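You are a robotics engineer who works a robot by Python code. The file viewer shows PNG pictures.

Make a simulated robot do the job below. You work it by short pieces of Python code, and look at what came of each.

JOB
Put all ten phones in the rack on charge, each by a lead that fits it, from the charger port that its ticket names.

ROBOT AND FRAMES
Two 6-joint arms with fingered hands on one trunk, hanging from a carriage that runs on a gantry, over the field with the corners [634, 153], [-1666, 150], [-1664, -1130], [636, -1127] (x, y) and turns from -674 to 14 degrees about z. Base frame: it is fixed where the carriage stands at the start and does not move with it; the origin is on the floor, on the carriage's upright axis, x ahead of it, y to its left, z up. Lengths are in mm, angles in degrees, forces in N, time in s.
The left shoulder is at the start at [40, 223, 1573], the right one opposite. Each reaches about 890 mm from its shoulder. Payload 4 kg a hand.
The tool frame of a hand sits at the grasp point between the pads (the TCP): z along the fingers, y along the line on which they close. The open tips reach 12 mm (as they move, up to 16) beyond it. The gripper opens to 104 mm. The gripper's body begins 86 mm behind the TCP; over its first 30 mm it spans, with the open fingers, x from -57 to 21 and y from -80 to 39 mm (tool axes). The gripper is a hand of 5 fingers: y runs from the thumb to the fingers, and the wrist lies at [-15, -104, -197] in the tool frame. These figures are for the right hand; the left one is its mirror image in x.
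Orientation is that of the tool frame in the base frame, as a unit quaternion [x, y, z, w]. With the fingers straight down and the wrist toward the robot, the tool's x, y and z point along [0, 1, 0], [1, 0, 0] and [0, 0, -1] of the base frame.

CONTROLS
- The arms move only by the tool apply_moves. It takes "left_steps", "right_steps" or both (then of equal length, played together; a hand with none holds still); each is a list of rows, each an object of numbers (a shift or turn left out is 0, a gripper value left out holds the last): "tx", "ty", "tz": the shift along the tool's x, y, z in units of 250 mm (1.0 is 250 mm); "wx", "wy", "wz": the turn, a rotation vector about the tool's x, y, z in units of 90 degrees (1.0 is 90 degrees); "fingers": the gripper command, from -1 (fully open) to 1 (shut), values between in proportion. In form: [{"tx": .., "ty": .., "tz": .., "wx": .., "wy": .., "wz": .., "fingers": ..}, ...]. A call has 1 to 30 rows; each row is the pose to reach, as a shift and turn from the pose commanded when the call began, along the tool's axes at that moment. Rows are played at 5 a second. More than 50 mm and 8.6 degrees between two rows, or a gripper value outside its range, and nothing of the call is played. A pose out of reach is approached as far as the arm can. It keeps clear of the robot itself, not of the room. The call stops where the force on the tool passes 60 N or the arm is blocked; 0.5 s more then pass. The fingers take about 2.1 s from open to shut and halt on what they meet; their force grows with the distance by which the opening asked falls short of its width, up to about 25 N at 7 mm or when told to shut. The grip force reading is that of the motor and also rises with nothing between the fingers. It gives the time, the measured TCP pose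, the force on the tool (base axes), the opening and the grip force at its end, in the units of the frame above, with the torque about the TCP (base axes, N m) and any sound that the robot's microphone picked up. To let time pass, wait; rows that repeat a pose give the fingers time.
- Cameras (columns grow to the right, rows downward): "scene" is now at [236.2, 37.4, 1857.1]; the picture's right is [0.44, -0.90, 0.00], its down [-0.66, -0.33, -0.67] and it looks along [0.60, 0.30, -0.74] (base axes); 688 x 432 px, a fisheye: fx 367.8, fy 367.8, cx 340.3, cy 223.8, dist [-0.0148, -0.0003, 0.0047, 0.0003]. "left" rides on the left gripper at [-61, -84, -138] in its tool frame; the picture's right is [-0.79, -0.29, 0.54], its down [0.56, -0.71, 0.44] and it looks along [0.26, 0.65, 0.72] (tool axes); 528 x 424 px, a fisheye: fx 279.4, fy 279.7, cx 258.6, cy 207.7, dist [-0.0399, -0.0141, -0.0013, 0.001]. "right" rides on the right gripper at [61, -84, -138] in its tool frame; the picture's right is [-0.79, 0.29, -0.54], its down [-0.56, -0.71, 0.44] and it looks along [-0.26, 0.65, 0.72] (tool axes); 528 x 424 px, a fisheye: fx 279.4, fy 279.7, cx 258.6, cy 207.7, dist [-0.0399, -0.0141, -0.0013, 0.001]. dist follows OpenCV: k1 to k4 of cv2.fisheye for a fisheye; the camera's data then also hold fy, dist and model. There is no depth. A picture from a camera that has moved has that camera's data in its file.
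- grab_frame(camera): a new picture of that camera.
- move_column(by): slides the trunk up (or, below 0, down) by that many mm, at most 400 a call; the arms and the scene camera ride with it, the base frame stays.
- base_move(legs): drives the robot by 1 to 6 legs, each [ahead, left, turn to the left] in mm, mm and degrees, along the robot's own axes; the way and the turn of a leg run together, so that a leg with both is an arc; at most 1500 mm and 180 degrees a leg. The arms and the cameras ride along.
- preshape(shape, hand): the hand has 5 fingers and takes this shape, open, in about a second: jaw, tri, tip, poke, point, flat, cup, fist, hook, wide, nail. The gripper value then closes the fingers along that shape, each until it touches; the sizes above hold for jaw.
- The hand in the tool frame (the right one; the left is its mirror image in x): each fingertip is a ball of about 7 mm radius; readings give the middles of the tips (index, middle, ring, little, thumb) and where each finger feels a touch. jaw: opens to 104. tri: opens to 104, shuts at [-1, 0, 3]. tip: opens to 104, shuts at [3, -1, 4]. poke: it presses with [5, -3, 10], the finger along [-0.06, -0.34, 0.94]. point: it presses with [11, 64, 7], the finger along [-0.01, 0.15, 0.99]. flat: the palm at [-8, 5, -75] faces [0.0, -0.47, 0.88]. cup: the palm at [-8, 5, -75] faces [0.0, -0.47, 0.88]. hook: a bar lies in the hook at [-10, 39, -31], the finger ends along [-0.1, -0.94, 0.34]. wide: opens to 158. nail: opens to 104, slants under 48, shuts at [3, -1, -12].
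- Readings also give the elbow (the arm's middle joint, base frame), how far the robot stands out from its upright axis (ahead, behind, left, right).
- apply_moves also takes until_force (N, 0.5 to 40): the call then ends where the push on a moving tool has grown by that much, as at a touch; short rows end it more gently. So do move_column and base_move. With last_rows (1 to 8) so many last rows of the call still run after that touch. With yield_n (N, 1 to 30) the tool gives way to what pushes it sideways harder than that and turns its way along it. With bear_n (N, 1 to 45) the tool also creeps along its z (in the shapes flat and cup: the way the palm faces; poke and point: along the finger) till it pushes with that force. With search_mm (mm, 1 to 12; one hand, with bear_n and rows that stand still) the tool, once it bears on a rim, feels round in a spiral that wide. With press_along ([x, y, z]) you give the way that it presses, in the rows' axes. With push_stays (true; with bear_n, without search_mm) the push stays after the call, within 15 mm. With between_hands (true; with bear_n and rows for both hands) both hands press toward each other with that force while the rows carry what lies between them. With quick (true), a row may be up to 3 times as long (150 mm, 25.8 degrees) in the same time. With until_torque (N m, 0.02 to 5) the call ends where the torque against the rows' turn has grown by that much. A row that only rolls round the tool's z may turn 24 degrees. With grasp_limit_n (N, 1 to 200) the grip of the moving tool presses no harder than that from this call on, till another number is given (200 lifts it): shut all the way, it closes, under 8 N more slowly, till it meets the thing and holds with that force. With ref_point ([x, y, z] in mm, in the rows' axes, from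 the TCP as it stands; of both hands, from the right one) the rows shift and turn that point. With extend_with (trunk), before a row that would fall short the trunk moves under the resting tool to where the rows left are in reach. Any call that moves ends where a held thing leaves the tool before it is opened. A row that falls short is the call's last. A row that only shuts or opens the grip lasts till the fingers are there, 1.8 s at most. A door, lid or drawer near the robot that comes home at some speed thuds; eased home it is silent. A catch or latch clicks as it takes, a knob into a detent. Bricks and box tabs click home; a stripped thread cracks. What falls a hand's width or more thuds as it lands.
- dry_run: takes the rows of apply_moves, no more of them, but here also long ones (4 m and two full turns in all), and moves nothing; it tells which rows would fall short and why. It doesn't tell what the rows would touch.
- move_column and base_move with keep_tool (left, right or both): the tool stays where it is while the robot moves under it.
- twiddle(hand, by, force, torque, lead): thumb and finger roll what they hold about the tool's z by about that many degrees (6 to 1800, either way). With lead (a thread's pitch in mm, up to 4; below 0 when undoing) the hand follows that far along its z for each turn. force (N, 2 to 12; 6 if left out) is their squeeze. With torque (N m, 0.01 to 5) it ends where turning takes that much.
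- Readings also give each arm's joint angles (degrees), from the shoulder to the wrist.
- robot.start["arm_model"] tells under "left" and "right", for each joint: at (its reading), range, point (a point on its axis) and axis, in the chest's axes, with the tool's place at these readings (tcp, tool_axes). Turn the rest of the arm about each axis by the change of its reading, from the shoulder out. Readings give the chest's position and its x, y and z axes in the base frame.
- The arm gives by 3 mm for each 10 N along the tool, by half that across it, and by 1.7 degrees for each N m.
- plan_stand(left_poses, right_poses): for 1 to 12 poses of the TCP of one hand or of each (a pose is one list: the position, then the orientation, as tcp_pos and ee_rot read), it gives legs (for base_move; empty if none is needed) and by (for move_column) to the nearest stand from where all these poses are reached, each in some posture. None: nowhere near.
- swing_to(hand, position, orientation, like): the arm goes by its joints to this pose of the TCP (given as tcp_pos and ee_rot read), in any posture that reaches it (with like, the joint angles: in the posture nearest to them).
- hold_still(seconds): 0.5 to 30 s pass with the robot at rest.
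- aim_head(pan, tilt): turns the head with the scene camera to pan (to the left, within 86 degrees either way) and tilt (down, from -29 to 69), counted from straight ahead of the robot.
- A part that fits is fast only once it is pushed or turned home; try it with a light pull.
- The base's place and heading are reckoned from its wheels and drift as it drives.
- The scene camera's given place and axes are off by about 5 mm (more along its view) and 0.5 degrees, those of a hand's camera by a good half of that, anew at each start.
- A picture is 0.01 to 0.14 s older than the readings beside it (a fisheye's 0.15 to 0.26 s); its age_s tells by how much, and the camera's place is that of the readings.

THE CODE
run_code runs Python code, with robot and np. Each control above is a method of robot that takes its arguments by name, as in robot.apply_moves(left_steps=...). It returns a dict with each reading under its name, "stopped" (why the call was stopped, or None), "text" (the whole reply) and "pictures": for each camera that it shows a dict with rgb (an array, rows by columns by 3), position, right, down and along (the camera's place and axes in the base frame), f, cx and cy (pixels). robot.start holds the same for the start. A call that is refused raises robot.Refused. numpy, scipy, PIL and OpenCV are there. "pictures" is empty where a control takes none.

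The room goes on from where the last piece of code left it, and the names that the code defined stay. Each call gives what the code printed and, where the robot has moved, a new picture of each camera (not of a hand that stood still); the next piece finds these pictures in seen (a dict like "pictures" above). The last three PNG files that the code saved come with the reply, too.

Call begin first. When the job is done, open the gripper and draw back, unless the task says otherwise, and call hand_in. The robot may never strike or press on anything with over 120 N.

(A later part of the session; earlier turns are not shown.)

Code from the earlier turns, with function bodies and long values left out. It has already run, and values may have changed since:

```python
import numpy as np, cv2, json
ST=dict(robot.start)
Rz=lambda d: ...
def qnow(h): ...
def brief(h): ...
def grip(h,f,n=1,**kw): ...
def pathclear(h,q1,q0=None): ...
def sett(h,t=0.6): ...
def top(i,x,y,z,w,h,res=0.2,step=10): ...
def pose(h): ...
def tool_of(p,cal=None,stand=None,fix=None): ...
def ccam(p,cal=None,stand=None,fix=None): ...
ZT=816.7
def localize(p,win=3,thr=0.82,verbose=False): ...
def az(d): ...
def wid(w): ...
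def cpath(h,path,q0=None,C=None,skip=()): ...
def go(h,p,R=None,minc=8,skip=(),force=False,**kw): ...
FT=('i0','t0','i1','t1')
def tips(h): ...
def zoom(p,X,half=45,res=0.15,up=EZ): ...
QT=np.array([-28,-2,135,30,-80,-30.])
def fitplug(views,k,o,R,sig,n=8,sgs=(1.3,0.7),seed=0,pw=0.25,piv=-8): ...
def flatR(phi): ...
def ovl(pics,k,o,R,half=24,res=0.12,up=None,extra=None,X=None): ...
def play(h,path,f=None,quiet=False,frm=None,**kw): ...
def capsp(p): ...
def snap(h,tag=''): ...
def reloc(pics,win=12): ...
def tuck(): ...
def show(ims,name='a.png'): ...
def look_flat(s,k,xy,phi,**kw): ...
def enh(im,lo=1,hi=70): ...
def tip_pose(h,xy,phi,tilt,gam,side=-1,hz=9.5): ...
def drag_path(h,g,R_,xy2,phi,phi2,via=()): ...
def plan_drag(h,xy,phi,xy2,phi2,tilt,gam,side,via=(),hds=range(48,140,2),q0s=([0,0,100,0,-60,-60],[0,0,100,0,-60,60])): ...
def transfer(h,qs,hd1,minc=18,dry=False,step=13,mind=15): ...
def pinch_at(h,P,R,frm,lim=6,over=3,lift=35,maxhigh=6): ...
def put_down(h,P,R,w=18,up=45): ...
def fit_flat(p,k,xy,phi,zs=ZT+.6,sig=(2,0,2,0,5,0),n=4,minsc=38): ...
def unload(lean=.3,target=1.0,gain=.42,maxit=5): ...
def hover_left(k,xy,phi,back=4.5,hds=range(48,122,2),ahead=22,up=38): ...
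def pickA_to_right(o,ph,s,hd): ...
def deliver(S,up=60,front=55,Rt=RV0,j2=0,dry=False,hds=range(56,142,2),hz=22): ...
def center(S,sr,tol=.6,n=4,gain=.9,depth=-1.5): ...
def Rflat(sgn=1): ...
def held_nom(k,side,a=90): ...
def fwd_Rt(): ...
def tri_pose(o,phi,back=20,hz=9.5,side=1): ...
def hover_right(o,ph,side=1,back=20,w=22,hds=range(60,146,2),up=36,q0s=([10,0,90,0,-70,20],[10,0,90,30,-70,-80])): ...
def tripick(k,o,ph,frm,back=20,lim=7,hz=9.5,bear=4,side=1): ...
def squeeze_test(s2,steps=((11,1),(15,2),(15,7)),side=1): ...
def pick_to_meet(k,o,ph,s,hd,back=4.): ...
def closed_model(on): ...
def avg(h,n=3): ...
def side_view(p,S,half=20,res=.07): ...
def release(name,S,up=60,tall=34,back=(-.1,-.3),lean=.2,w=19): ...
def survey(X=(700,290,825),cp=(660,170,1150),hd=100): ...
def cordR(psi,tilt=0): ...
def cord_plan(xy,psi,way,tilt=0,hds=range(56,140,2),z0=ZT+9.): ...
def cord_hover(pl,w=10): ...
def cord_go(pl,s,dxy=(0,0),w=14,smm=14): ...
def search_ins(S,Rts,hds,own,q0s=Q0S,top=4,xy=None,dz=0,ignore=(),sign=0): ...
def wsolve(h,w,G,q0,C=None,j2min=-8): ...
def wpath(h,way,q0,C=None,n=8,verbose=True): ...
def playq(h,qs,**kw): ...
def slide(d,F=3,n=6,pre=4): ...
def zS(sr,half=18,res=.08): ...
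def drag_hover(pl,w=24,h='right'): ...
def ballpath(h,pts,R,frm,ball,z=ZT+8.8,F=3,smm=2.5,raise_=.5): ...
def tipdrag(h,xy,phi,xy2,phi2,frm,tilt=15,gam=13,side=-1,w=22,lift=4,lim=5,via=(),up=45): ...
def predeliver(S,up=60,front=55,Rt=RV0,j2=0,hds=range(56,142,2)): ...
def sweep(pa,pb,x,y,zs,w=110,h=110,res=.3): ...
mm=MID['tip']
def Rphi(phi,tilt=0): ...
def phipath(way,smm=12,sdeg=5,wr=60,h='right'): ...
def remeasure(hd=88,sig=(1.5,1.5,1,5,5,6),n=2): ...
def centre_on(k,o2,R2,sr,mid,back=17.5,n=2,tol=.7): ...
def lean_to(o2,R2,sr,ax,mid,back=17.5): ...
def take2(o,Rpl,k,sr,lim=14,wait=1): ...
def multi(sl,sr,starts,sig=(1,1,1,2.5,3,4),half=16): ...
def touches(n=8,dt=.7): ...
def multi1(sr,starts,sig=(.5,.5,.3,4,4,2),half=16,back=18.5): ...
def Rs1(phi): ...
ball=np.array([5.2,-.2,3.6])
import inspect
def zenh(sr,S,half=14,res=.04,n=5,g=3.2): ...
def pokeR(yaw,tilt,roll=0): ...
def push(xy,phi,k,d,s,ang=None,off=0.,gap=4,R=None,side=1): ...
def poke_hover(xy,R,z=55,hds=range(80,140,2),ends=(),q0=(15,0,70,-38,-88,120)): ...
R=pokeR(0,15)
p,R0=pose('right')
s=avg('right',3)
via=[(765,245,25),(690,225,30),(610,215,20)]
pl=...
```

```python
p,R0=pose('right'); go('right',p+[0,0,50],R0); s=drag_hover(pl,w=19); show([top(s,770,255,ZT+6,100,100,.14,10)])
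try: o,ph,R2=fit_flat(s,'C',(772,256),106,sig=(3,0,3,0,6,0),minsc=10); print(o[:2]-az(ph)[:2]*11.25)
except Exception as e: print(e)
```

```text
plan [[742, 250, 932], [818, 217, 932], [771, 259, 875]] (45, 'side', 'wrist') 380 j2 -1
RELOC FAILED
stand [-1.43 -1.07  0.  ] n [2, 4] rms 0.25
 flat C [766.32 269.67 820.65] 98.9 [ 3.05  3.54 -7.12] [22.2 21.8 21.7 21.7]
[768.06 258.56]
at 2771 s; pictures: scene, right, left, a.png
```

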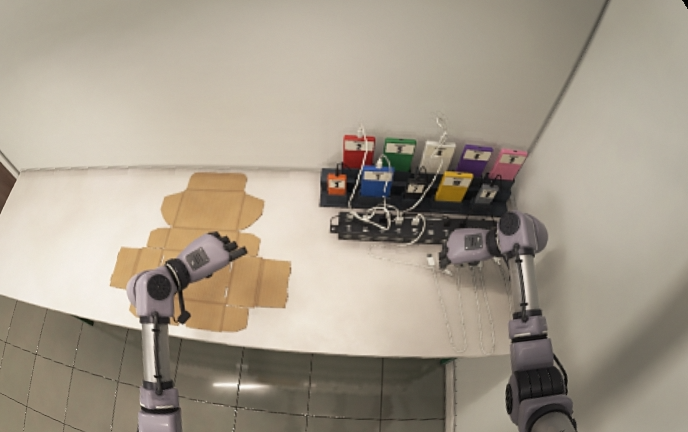

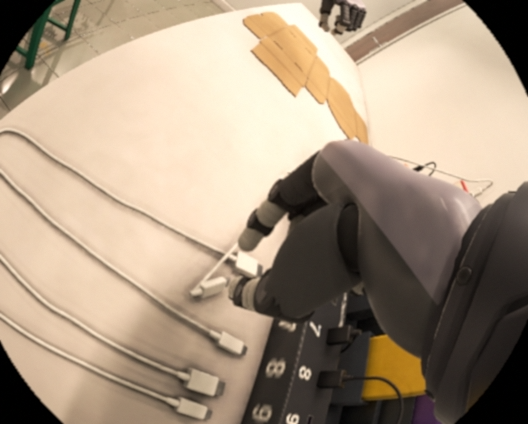

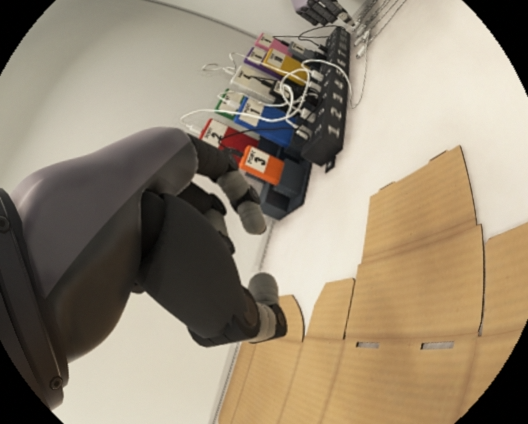

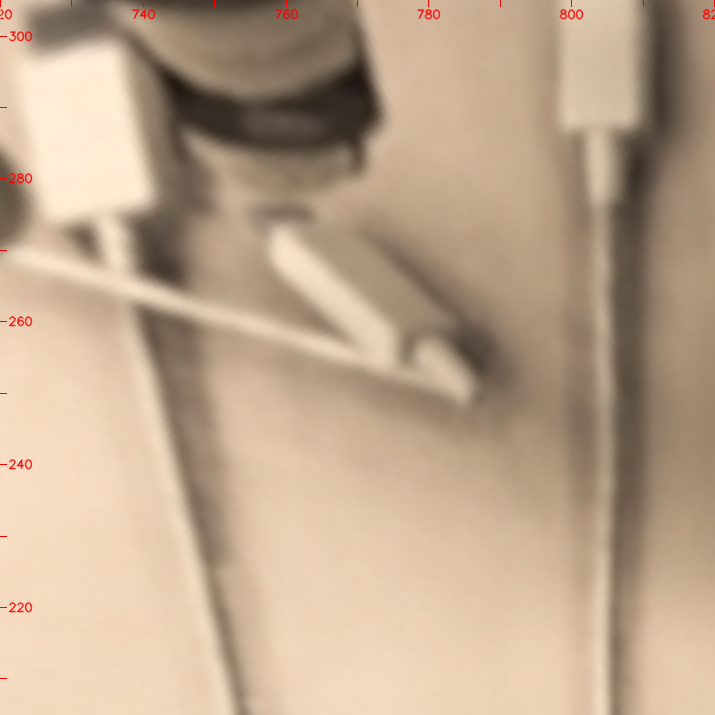

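```python
s1=avg('right',3); sett('right',3); s2=avg('right',3); X=np.array([770,262,ZT+5])
p,R0=pose('right'); go('right',p+[5,25,12],R0,minc=5); sett('right',.5); s3=avg('right',3)
show([enh(zoom(x,X,30,.12)[0],1,99.5) for x in(s1,s2,s3)])
```

```text
at 2775 s; pictures: scene, right, a.png
```

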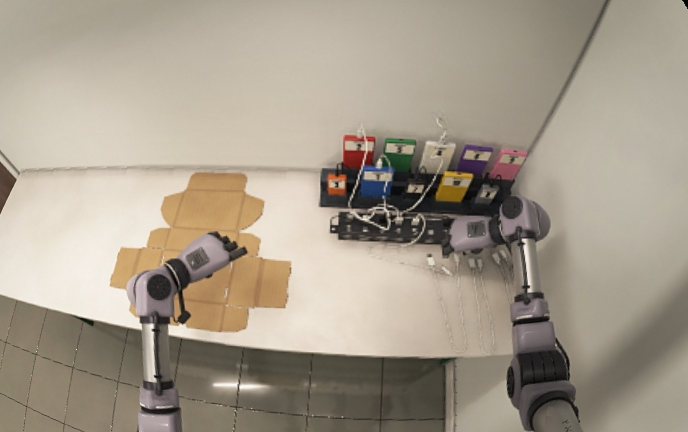

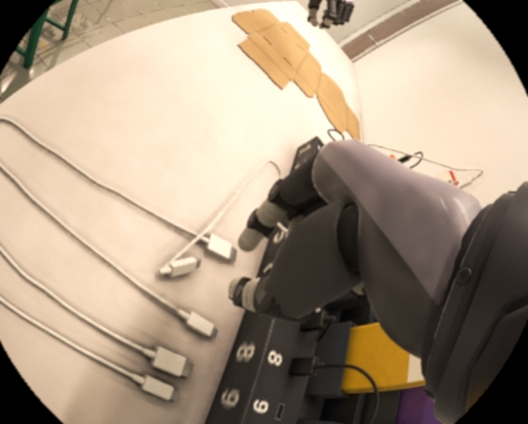

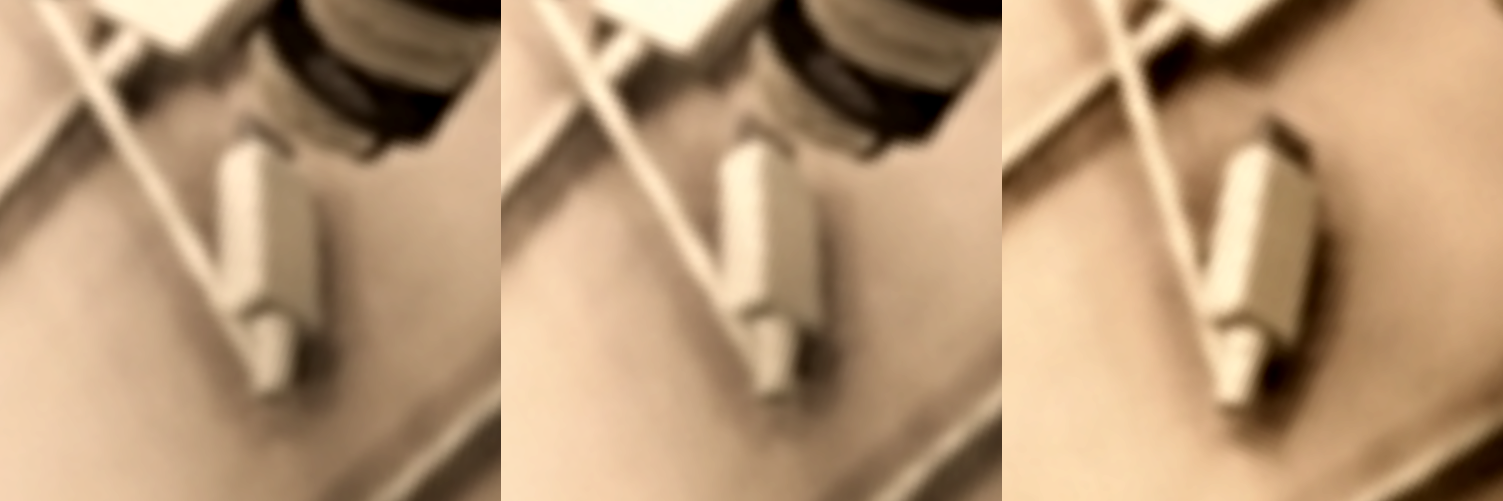

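```python
best=[]
for roll in(-50,50):
  for phi in(120,135):
    Ri=flatR(phi)@Rz(roll); oi=np.array([769,263,ZT+6.5])+az(phi)*11.25
    o3,R3,v,sc=fitplug([(ccam(x),capsp(x)) for x in(s2,s3)],'C',oi,Ri,(3,3,3,8,8,12),n=4,piv=-11); best.append((sc[0],o3,R3)); print(roll,phi,round(sc[0],1),o3-R3[:,2]*11.25-[0,0,ZT],R3[:,2].round(2),R3[:,0].round(2))
best.sort(key=lambda a:-a[0]); _,o3,R3=best[0]; show([ovl([x],'C',o3,R3,26,.1) for x in(s2,s3)])
```

```text
-50 120 84.8 [775.49 259.1   13.32] [-0.76  0.65  0.06] [-0.36 -0.34 -0.87]
-50 135 88.4 [773.02 261.47  11.43] [-0.72  0.69  0.11] [-0.41 -0.29 -0.86]
50 120 79.6 [770.91 263.56  11.6 ] [-0.63  0.63  0.45] [-0.1  -0.64  0.76]
50 135 95.0 [771.02 262.72   5.45] [-0.73  0.68  0.  ] [-0.32 -0.35  0.88]
at 2775 s; pictures: a.png
```

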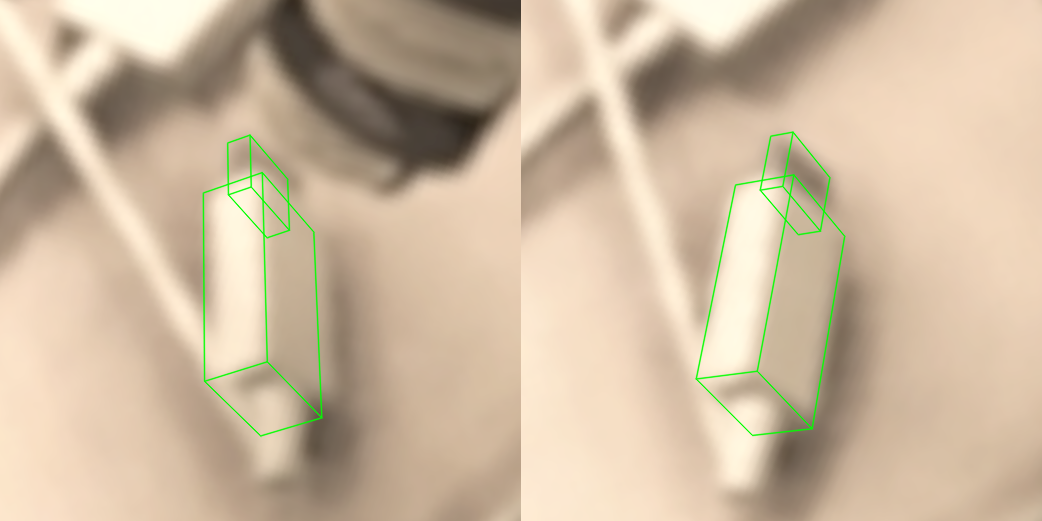

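```python
xy=np.array([771,262.7])+az(227)[:2]*2.5+az(137)[:2]*1
via=[(768,255,35),(700,215,45),(610,205,25)]
for tilt in(0,10):
  P,Rr=tip_pose('right',xy,137,tilt,15,-1); path=drag_path('right',P+Rr@mm+[0,0,5],Rr,(590,215),137,50,via)
  print(tilt,cpath('right',[(P+[0,0,30],Rr),(P,Rr)],skip=FT),cpath('right',path,skip=FT))
  pl=plan_drag('right',xy,137,(590,215),50,tilt,15,-1,via=via,q0s=([20,0,80,40,-90,-110],))
```

```text
0 {'E': np.float64(25.1), 'j2': 10, 'mg': 18, 'cl': (30, 'chg', 'l'), 'q': array([  48.,   10.,   27.,   36.,  -97., -126.])} {'E': np.float64(18.6), 'j2': -14, 'mg': 0, 'cl': (32, 'chg', 'l'), 'q': array([ 10., -14.,  84.,   3., -61., -29.])}
 drag plan (np.float64(182.72642967766436), 114, array([ -1.,   2., 106.,   9., -68., -11.])) [  23.   32.   65.   65. -104. -106.] {'E': np.float64(0.2), 'j2': 2, 'mg': 15, 'cl': (32, 'chg', 'l'), 'q': array([ -2.,   2.,  98.,  10., -60., -12.])}
10 {'E': np.float64(5.7), 'j2': 13, 'mg': 11, 'cl': (39, 'chg', 'l'), 'q': array([  53.,   13.,   13.,   44.,  -88., -139.])} {'E': np.float64(35.9), 'j2': -18, 'mg': 0, 'cl': (42, 'chg', 'l'), 'q': array([  6., -18.,  85.,  -7., -52., -32.])}
 drag plan (np.float64(207.15100327492053), 112, array([ -2.,  -6., 104.,  -4., -62., -18.])) [  20.   34.   69.   72.  -98. -111.] {'E': np.float64(0.1), 'j2': -5, 'mg': 18, 'cl': (25, 'side', 'el'), 'q': array([ -3.,  -5.,  97.,  -4., -53., -17.])}
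at 2775 s; pictures: none, as the robot has not moved
```

```python
pl=plan_drag('right',xy,137,(590,215),50,0,15,-1,via=via,q0s=([20,0,80,40,-90,-110],))
p,R0=pose('right'); go('right',p+[-10,-40,25],R0); s=drag_hover(pl,w=27); s=avg('right',3); 
o4,R4,v,sc=fitplug([(ccam(s),capsp(s))],'C',o3,R3,(.8,3,3,2,5,8),n=4,piv=-11); print(v,sc,o4-R4[:,2]*11.25-[0,0,ZT],R4[:,2]); show([ovl([s],'C',o4,R4,34,.12),top(s,770,260,ZT+6,90,90,.16,10)])
```

```text
drag plan (np.float64(182.72642967766436), 114, array([ -1.,   2., 106.,   9., -68., -11.])) [  23.   32.   65.   65. -104. -106.] {'E': np.float64(0.2), 'j2': 2, 'mg': 15, 'cl': (32, 'chg', 'l'), 'q': array([ -2.,   2.,  98.,  10., -60., -12.])}
 plan [[842, 220, 914], [684, 281, 914], [766, 264, 875]] (-8, 'side', 'wrist') 410 j2 20
Traceback (most recent call last):
  File "code393", line 2, in <module>
    p,R0=pose('right'); go('right',p+[-10,-40,25],R0); s=drag_hover(pl,w=27); s=avg('right',3);
                                                         ~~~~~~~~~~^^^^^^^^^
  File "code288", line 4, in drag_hover
    grip(h,wid(w),2,grasp_limit_n=5); transfer(h,tpath(h,q,hd,arch=20),hd,step=25); sett(h,.6); s=snap(h)
                                      ~~~~~~~~^^^^^^^^^^^^^^^^^^^^^^^^^^^^^^^^^^^^
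  File "code164", line 27, in transfer
    if cl[0]<minc or dd<mind: raise Exception('transfer refused')
                              ^^^^^^^^^^^^^^^^^^^^^^^^^^^^^^^^^^^
Exception: transfer refused
at 2777 s; pictures: scene, right
```

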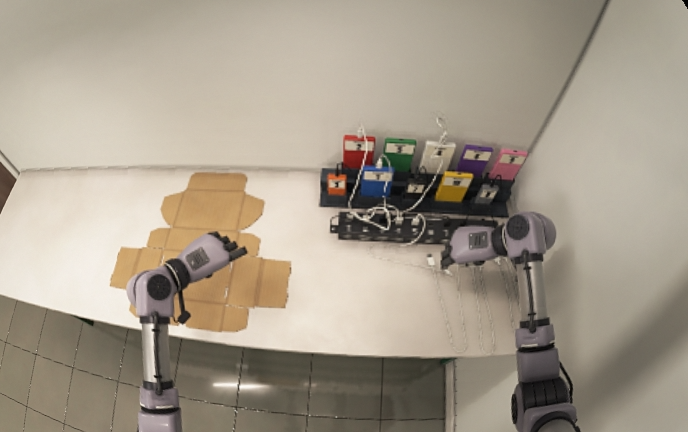

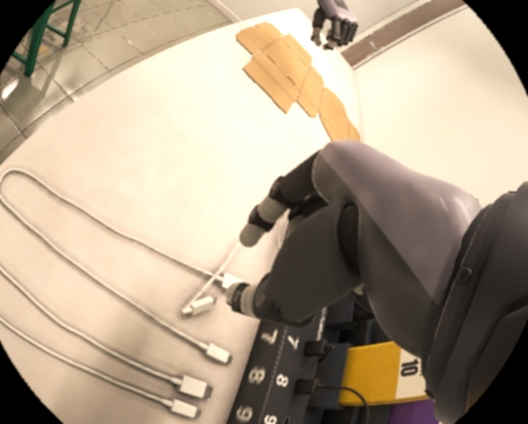

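```python
p,R0=pose('right'); go('right',p+[-10,-35,10],R0); q=qnow('right'); transfer('right',[q,q],114,step=25)
s=drag_hover(pl,w=27); s=avg('right',3); 
o4,R4,v,sc=fitplug([(ccam(s),capsp(s))],'C',o3,R3,(.8,3,3,2,5,8),n=4,piv=-11); print(v,sc,o4-R4[:,2]*11.25-[0,0,ZT],R4[:,2]); show([ovl([s],'C',o4,R4,34,.12),top(s,770,260,ZT+6,90,90,.16,10)])
```

```text
plan [[755, 213, 924], [602, 251, 924], [602, 251, 924]] (61, 'side', 'wrist') 401 j2 21
 plan [[764, 264, 875]] (46, 'table', 'i0') 400 j2 21
stand [-2.11 -1.49  0.01] n [4] rms 0.36
[-0.14 -0.34  0.8   0.19 -0.13 -5.33] [np.float64(59.2), np.float64(59.2), np.float64(55.8), np.float64(55.7)] [770.28 263.1    5.17] [-0.73  0.68  0.  ]
at 2786 s; pictures: scene, right, left, a.png
```

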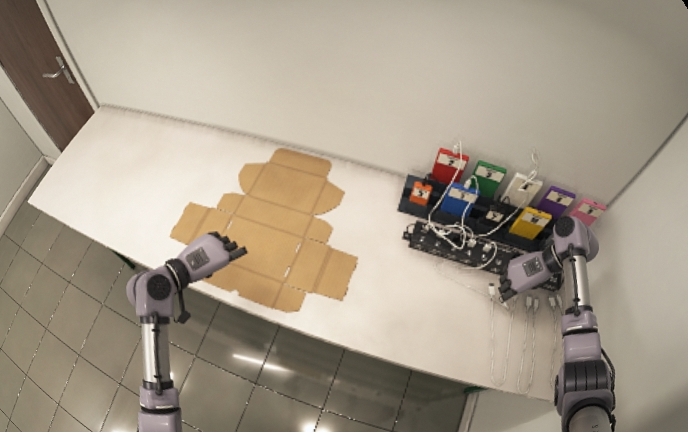

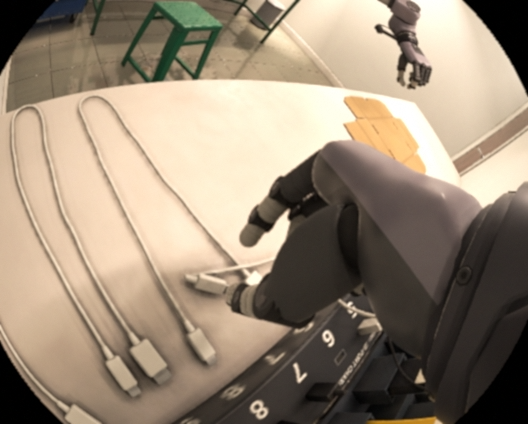

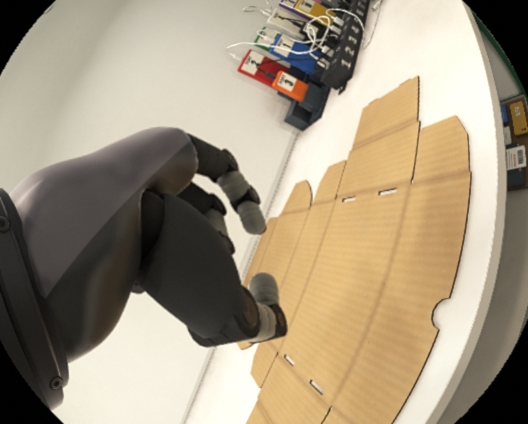

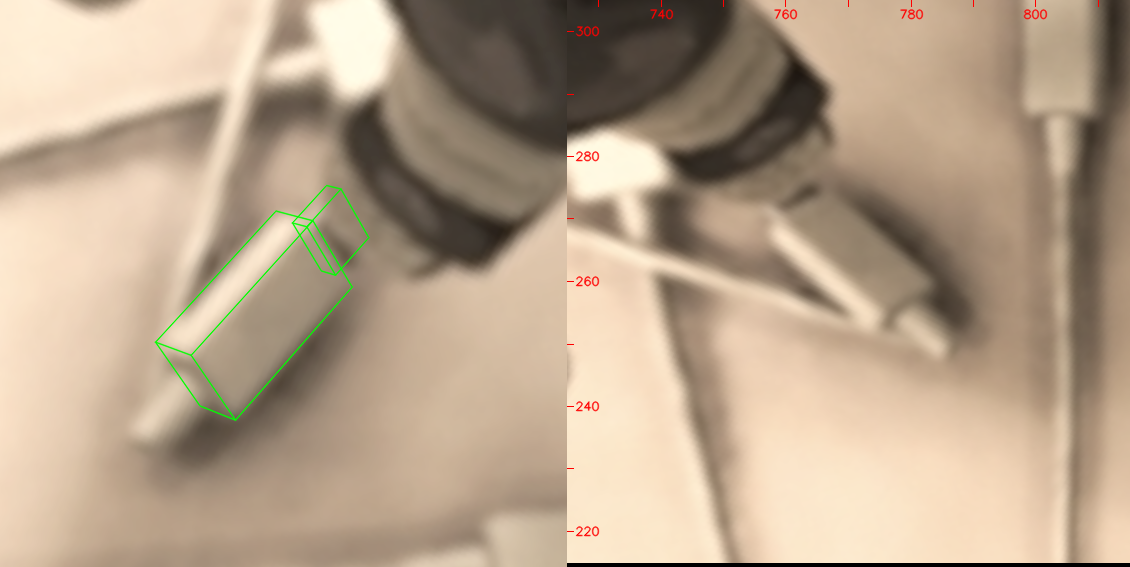

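```python
xy=np.array([770.3,263.1])+az(227)[:2]*2-az(137)[:2]*1
P,Rr=tip_pose('right',xy,137,0,15,-1)
s1,s2=pinch_at('right',P,Rr,tool_of(s),lim=6,over=3,lift=35); show([zoom(x,tool_of(x)[0],40,.14)[0] for x in(s1,s2)])
```

```text
down [-0.83  0.64 -0.07] True [[11.1, 20.4, 12.1], None, None, None, None]
 shut 0.1 6.3 ([[6.5, 5.0, 4.2], [-2.6, -8.8, 2.8]], [[3.5, 2.0, 4.9], [-0.2, -6.4, 4.2]])
 lift 0.1 3.1 ([[6.5, 5.0, 4.2], [-1.2, -9.0, 2.3]], [[3.7, 0.8, 4.4], [1.6, -6.0, 4.6]])
at 2794 s; pictures: scene, right, a.png
```

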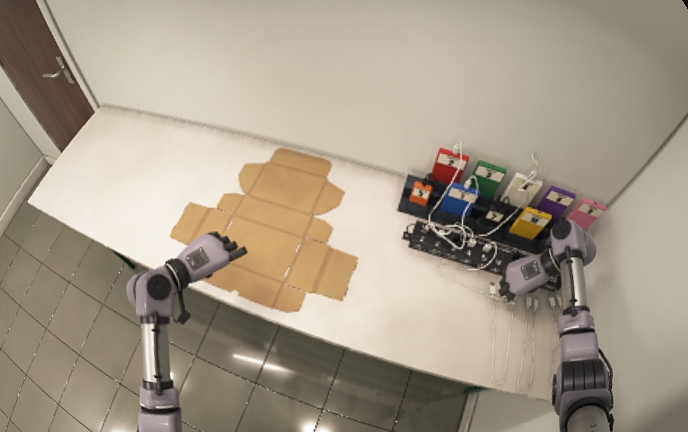

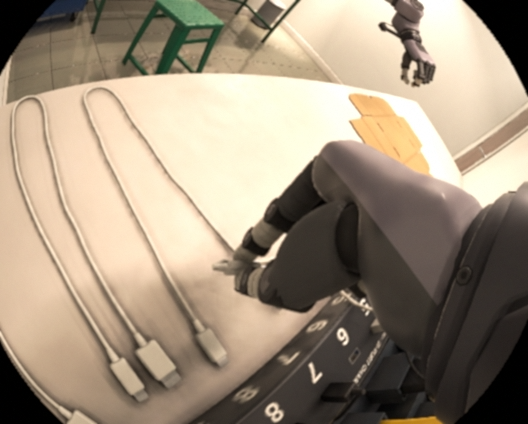

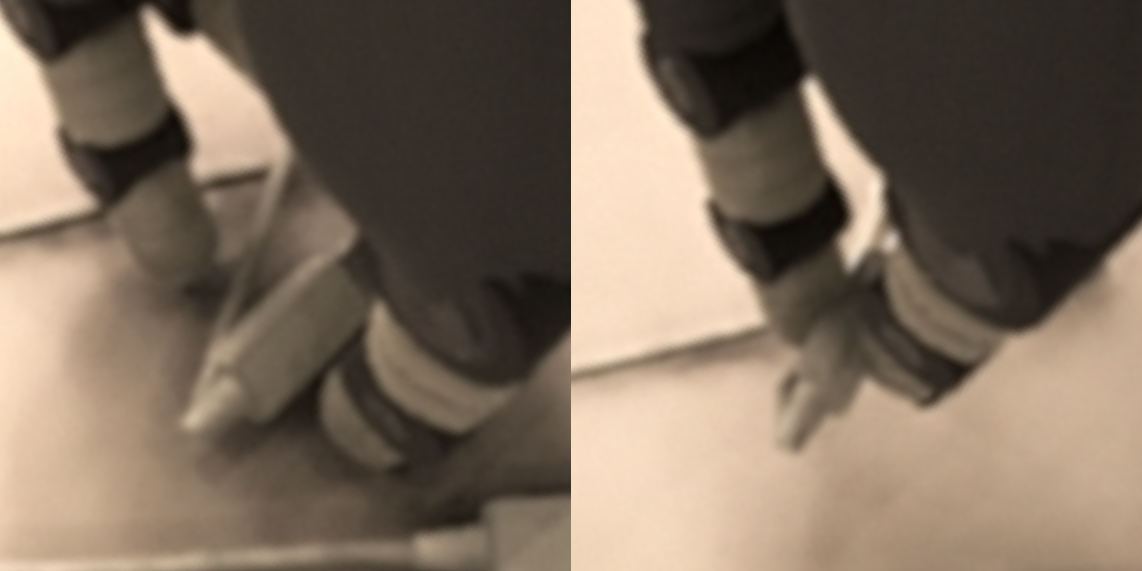

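```python
p,R_=pose('right'); g=p+R_@mm; path=drag_path('right',g,R_,(590,215),137,50,[(740,235,5),(670,205,5)]); print(cpath('right',path,skip=FT))
play('right',path); sett('right',.6); print(brief('right'),tips('right')); s=snap('right'); reloc([s,snap('left')]); show([zoom(s,tool_of(s)[0],60,.2)[0]])
```

```text
{'E': np.float64(0.0), 'j2': 3, 'mg': 13, 'cl': (49, 'chg', 'l'), 'q': array([ -2.,   3., 103.,   9., -65., -11.])}
right: p=[592.77 218.4  861.44] F=[0.0, 0.5, -0.1] w=0.1 gf=2.7 q=[ -1.3   2.6 102.7   9.3 -64.8 -11.1] stop=None ([[6.5, 5.0, 4.2], [-1.3, -10.5, 3.2]], [[3.7, 1.1, 3.7], [1.0, -6.3, 2.5]])
stand [-4.18 -0.77  0.27] n [4, 3] rms 0.46
at 2799 s; pictures: scene, right, a.png
```

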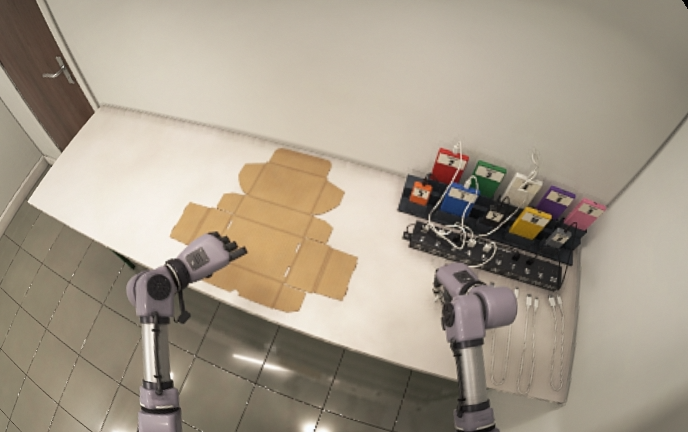

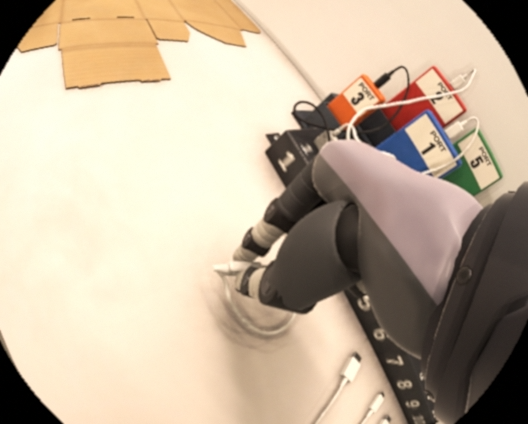

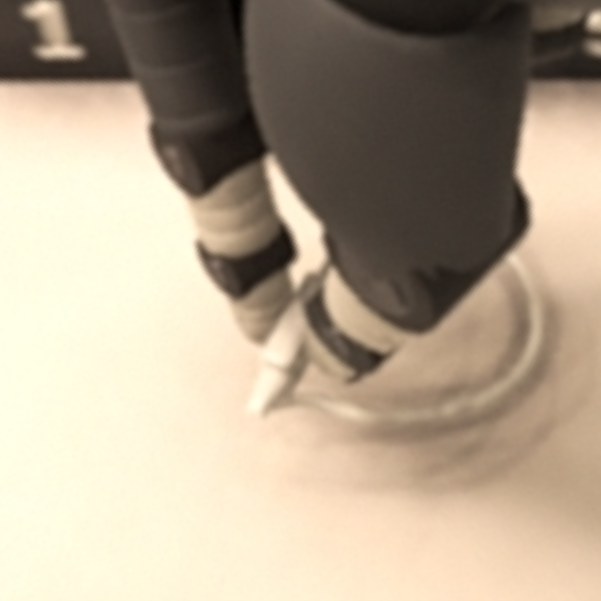

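```python
p,R_=pose('right'); g=p+R_@mm
path=drag_path('right',g,R_,(510,215),50,160,[(560,215,0)]); ck=cpath('right',path,skip=FT); print(ck)
if ck['E']<1 and ck['j2']>-9:
    play('right',path); sett('right',.6); print(brief('right'),tips('right')); s=snap('right'); show([zoom(s,tool_of(s)[0],80,.25)[0]])
```

```text
{'E': np.float64(0.0), 'j2': -1, 'mg': 6, 'cl': (65, 'chg', 'l'), 'q': array([  34.,   -1.,   58.,   33., -109., -114.])}
right: p=[506.3  214.68 860.9 ] F=[0.2, -0.6, -0.3] w=0.1 gf=3.1 q=[  34.7   -0.8   57.2   32.2 -109.2 -114.2] stop=None ([[6.5, 5.0, 4.2], [-2.5, -9.7, 3.8]], [[4.4, 0.8, 3.7], [1.8, -6.2, 4.2]])
at 2805 s; pictures: scene, right, a.png
```

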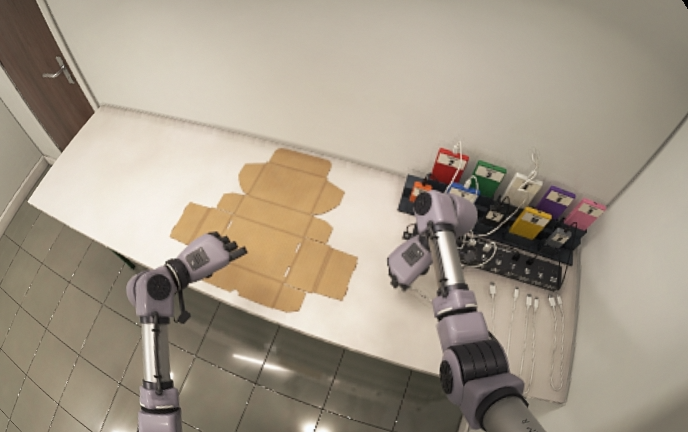

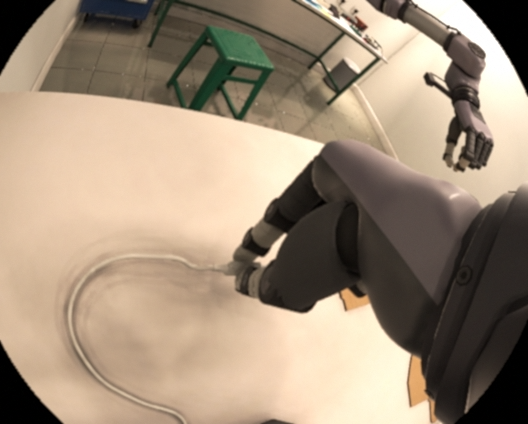

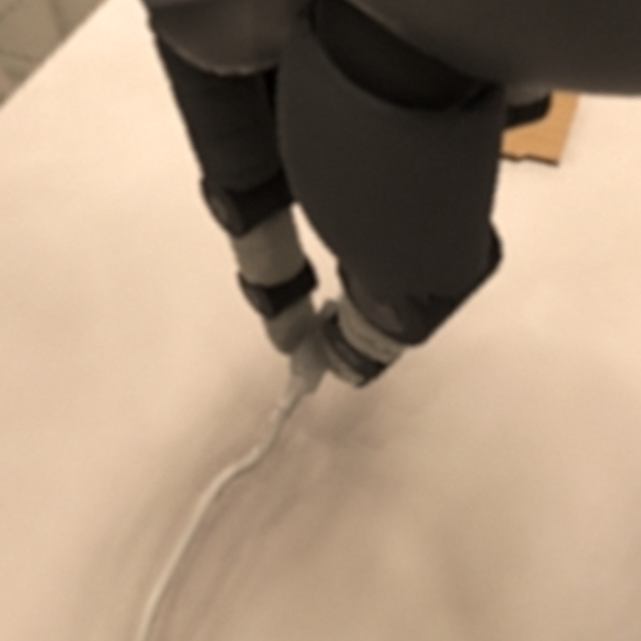

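```python
P,Rr=tip_pose('right',(510,215),160,0,15,-1); put_down('right',P,Rr,w=22,up=45)
s=avg('right',3); show([zoom(s,np.array([510,215,ZT+4]),40,.13)[0],top(s,540,210,ZT+4,180,140,.25,20)])
```

```text
put [-0.99  1.71 -0.59] [[4.4, 0.3, 4.8], [1.2, -5.2, 4.4]]
at 2812 s; pictures: scene, right, a.png
```

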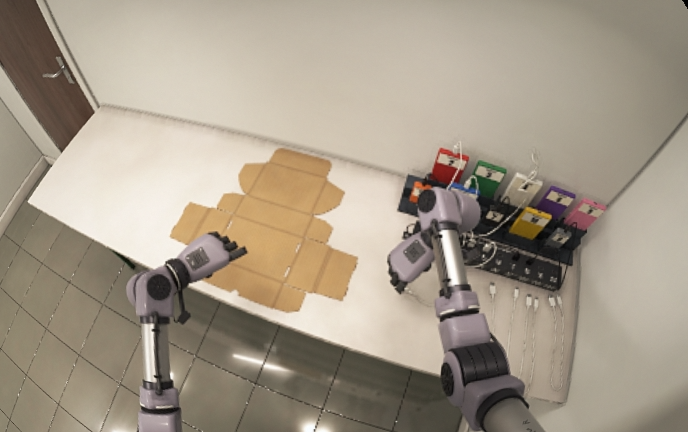

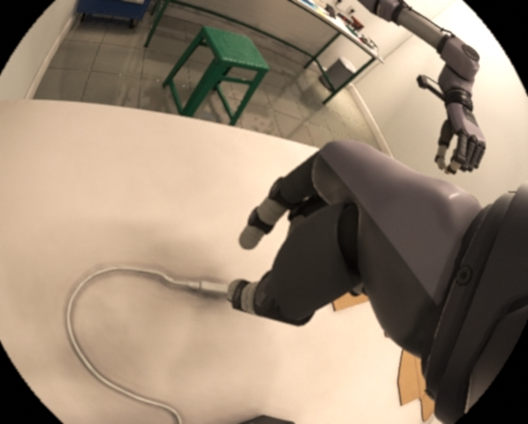

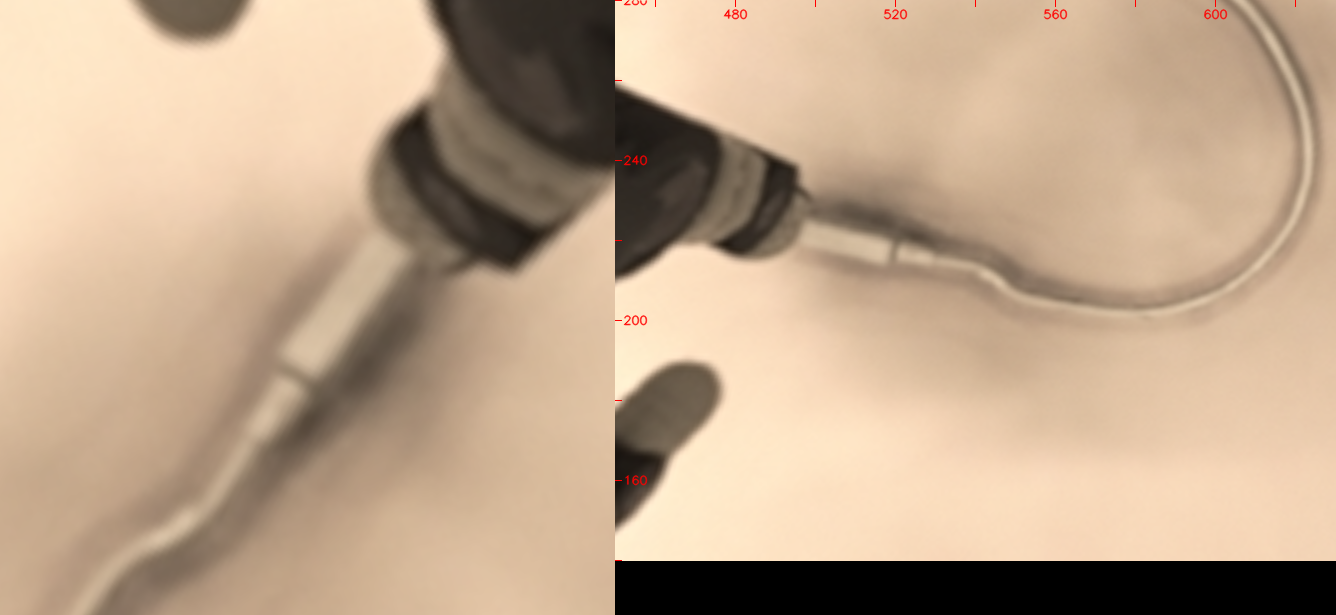

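```python
grip('right',wid(40),3); sett('right',.5); bi=np.array(ST['right_fingertips'][0]); print(ST['right_fingertips']); p,R0=pose('right'); print(R0@bi,R0@np.array(ST['right_fingertips'][4]))
c0=np.array([508.5,219.]); n=az(78)[:2]
s=ballpath('right',[c0-n*17,c0-n*15,c0-n*11,c0+n*4],R0,pose('right'),bi,z=ZT+7.8,raise_=5.5,smm=2,F=2)
p,R0=pose('right'); play('right',[(p+[-.4*z,0,z],R0) for z in(6,16,32,45)]); sett('right',.5)
s=avg('right',3); show([zoom(s,np.array([510,222,ZT+4]),40,.13)[0],top(s,540,210,ZT+4,180,140,.25,20)])
```

```text
[[7.6, 25.9, 4.1], [-9.7, -3.1, -47.2], [-25.4, -7.4, -55.9], [-41.4, -10.5, -61.9], [0.2, -28.2, 3.7]]
[ -8.69 -25.54  -4.17] [16.37 22.97 -3.67]
 down [ 0.14 -0.41  1.13] [[11.5, 27.1, 11.8], None, None, None, None]
 ball [505.11 201.38 825.03]
right: p=[518.79 248.89 836.47] F=[-0.4, 0.2, 0.5] w=42.0 gf=0.1 q=[  46.4    1.7   30.5   32.3  -96.9 -123.9] stop=None None
at 2822 s; pictures: scene, right, a.png
```

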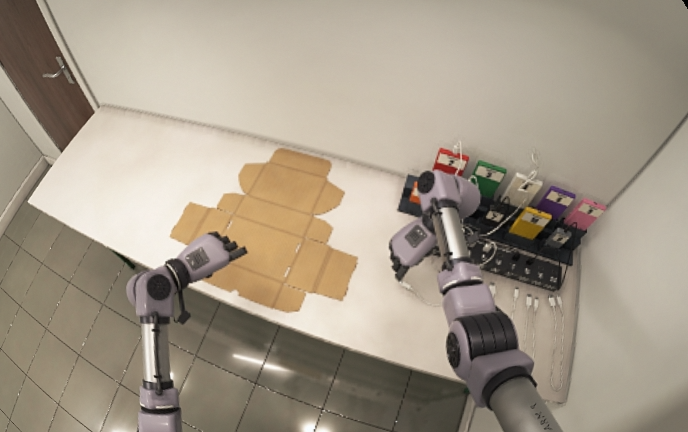

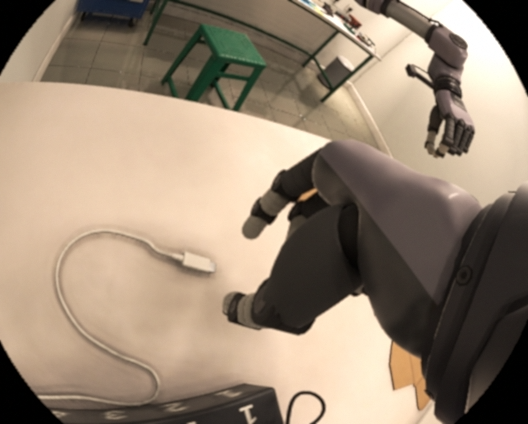

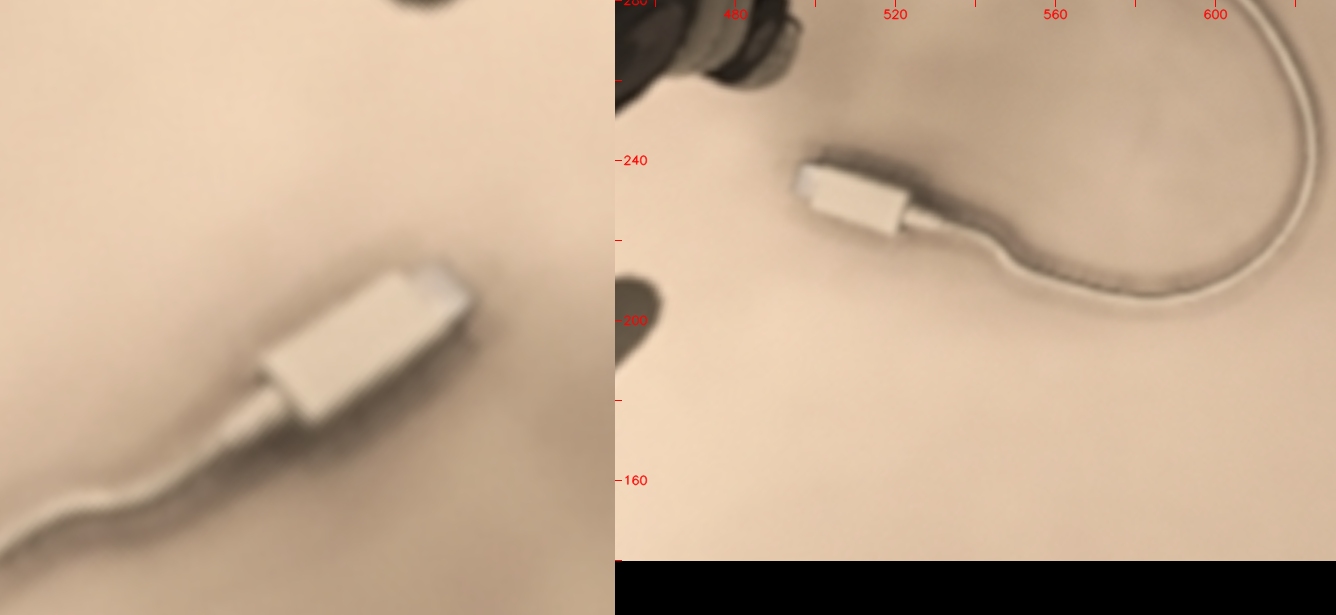

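```python
p,R0=pose('right'); go('right',p+[30,-70,40],R0); print(brief('right'),pathclear('right',QT)); tuck()
s=hover_left('C',(511.5,231),163,back=5.2)
o,ph,R2=look_flat(s,'C',(511.5,231),163,sig=(3,0,3,0,6,0),minsc=25)
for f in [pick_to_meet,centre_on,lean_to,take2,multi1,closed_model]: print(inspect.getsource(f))
```

```text
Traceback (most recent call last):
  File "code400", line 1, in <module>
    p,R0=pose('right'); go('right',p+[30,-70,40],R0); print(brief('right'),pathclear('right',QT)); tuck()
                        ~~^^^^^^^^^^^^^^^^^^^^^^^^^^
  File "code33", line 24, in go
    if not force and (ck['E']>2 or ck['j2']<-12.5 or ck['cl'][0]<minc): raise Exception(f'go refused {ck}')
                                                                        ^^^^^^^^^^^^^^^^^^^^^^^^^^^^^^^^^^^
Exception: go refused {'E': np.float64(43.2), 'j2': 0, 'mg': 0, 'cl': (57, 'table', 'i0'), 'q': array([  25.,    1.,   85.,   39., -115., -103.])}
at 2822 s; pictures: none, as the robot has not moved
```

```python
q=qnow('right'); print(q,QT,pathclear('right',QT))
qs=wpath('right',[((30,-100,-110),(540,215,905)),((20,-90,-40),(560,170,930))],q)
print(pathclear('right',QT,qs[-1]))
```

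```text
[  42.8    0.2   46.    33.  -106.3 -116.3] [-28.  -2. 135.  30. -80. -30.] (-8, 'table', 'i0')
[  43.    0.   46.   33. -106. -116.] [498. 253. 881.] x [ 0.82 -0.58 -0.01] z [-0.01  0.01 -1.  ] [(50, 'C1', 'wrist')]
[  56.    1.   15.   29.  -99. -101.] [530. 236. 876.] x [ 0.58 -0.73  0.35] z [ 0.25 -0.24 -0.94] [(27, 'C1', 'wrist')]
[ 56.   0.  15.  25. -95. -75.] [533. 229. 873.] x [ 0.17 -0.85  0.49] z [ 0.4  -0.4  -0.83] [(31, 'C1', 'wrist')]
[ 55.  -0.  15.  21. -91. -49.] [534. 225. 866.] x [-0.3  -0.81  0.5 ] z [ 0.41 -0.58 -0.7 ] [(27, 'chg', 'lk')]
[ 54.  -0.  15.  20. -90. -40.] [535. 224. 863.] x [-0.44 -0.76  0.47] z [ 0.39 -0.64 -0.66] [(19, 'chg', 'lk')]
(-13, 'table', 'l')
at 2822 s; pictures: none, as the robot has not moved
```

```python
p,R_=pose('right'); g=p+R_@mm; path=drag_path('right',g,R_,(600,200),160,50,[(520,225,2),(560,210,10)]); ck=cpath('right',path); print(ck); assert ck['E']<2
play('right',path); p,R_=pose('right'); go('right',p+[0,-20,50],R_); print(brief('right'),pathclear('right',QT)); tuck()
s=hover_left('C',(511.5,231),163,back=5.2)
o,ph,R2=look_flat(s,'C',(511.5,231),163,sig=(3,0,3,0,6,0),minsc=25)
```

```text
{'E': np.float64(0.0), 'j2': 0, 'mg': 8, 'cl': (49, 'table', 'i0'), 'q': array([ -5.,   3., 109.,   9., -68., -10.])}
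right: p=[602.05 182.28 929.  ] F=[0.2, -0.4, 0.0] w=42.0 gf=0.0 q=[ -5.5   2.4 119.6   8.  -77.2  -8.7] stop=None (78, 'table', 't0')
 heading (np.float64(5.75386288644177), 58, array([ -6.,   6., 100., -14., -61.,  33.])) [(18, 'table', 'm'), (49, 'chg', 'i2'), (81, 'A1', 'i2')] [(20, 'table', 'i0'), (53, 'chg', 'i2'), (76, 'A1', 'i2')]
 plan [[107, 78, 937], [258, 198, 937], [220, 137, 933], [384, 217, 933], [333, 194, 910], [510, 235, 910], [480, 241, 894]] (36, 'side', 'wrist') 367 j2 7
stand [ 2.15 -1.36  0.1 ] n [6, 1] rms 0.39
 flat C [502.81 233.66 820.65] 163.8 [-0.16 -2.16  0.82] [73.2 73.2 73.1 47.6]
at 2844 s; pictures: scene, right, left, a.png
```

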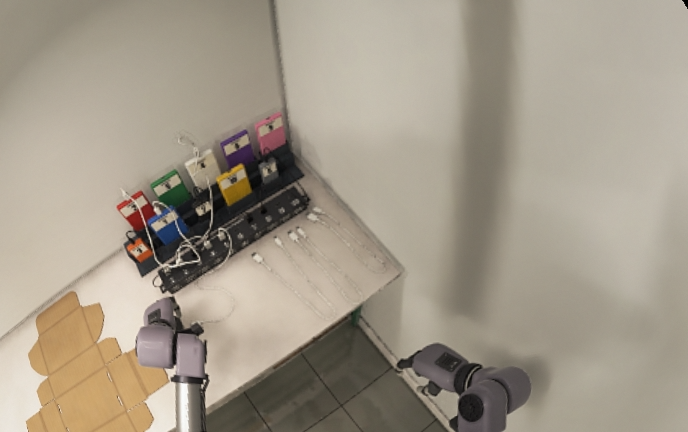

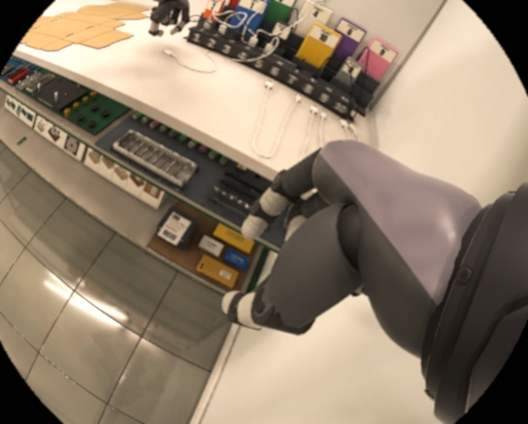

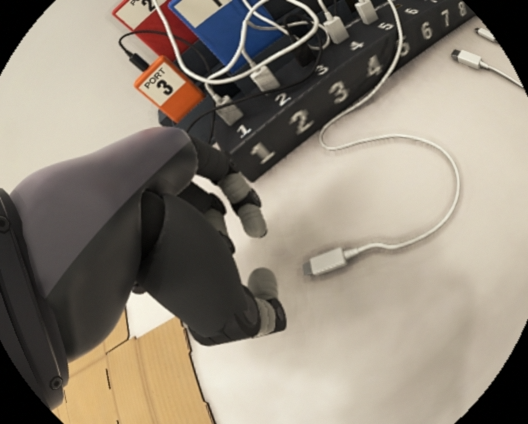

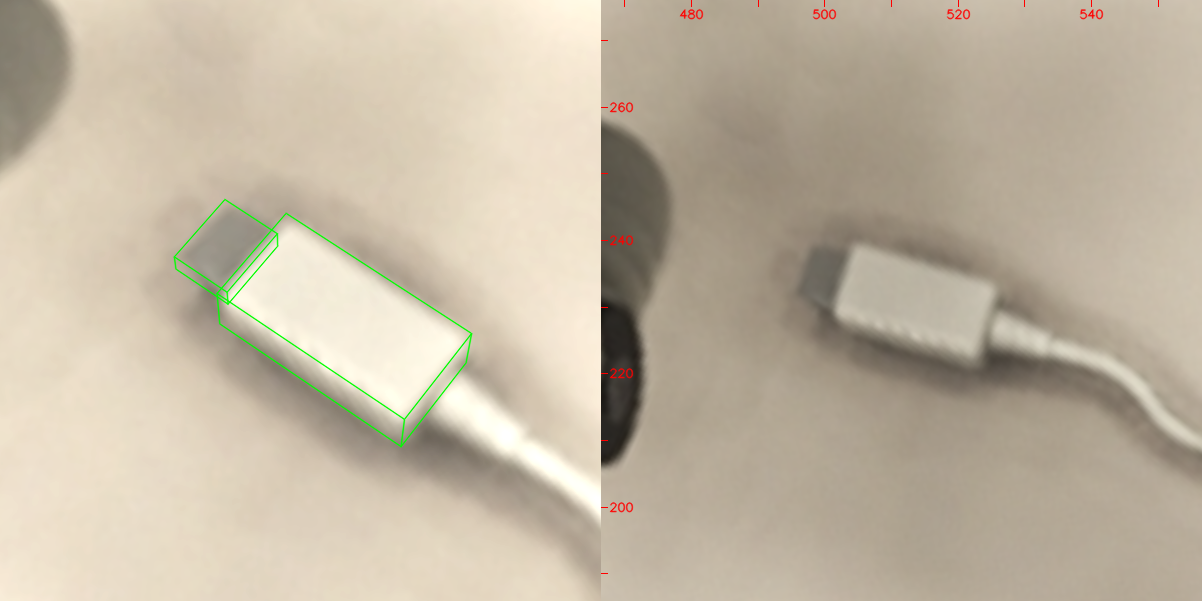

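```python
o2,R2,sl,sr,d=pick_to_meet('C',o,ph,s,86,back=5.2)
mid=np.array([.6,.6,3.8]); o2,R2,sr=centre_on('C',o2,R2,sr,mid)
```

```text
down [ 0.89 -0.29  2.04] True [None, [-5.9, -13.2, -5.3]]
 shut 8.5 5.0 ([[-6.8, 9.2, -12.4], [-1.3, -12.6, -13.5]], [[-4.6, 5.7, -8.8], [-2.2, -8.4, -13.0]]) []
 lift 8.0 4.7 ([[-6.8, 9.2, -12.4], [-1.3, -12.6, -13.5]], [[-5.7, 4.1, -11.1], [-1.7, -7.8, -11.8]])
 plan [[569, 233, 923], [479, 229, 923], [605, 220, 977], [516, 222, 977], [639, 206, 1008], [552, 214, 1008], [612, 206, 1018]] (32, 'side', 'wrist') 158 j2 -7
left: p=[ 610.5   205.82 1016.7 ] F=[0.3, -0.1, -0.1] w=8.0 gf=5.3 q=[   4.5   -7.1   79.   126.5  -60.  -148.8] stop=None ([[-7.0, 9.4, -11.9], [-1.1, -13.0, -15.1]], [[-4.8, 3.6, -11.9], [-2.7, -7.9, -12.1]])
stand [-0.28 -0.86  0.19] n [7, 7] rms 0.3
 inleft [ 0.38 -0.1  -2.61 -2.46 -3.34 -1.  ] [44.9 44.9 33.  32.7]
 square [   4.   -8.   79.  129.  -60. -147.   -7.   -6.   92.  128.  -28.  -22.] [ 3.46 -0.4  11.58]
 approach [ -8.  -7.  92. 128. -28. -23.] 0.0 (65, 'table', 'wrist') 46 2
 fix [ 0.84  0.01  1.03 -0.01 -0.04 -0.15] [ 0.29  0.1   0.07 -0.01 -0.03 -0.06]
 off [-0.75 -1.02 -0.9 ] None ([[-7.0, 9.4, -11.9], [-1.0, -12.9, -12.7]], [[-4.6, 4.0, -11.9], [-2.2, -7.5, -12.2]])
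 fit2 [-0.31 -0.32 -0.11  1.36 -0.51 -2.27] [90.7 90.6 90.4 90.2]
[-0.39 -0.5  -0.12]
 plug centre in hand [-0.52 -0.83  4.66] axis [ 0.18 -0.01  0.98] x [-0.96  0.21  0.18]
 fit2 [ 0.12 -0.13  0.17  0.23 -0.65 -1.01] [93.9 93.7 93.7 93.7]
 plug centre in hand [1.01 1.16 3.9 ] axis [ 0.2  -0.01  0.98] x [-0.95  0.23  0.19]
at 2878 s; pictures: scene, right, left, b.png, c.png
```

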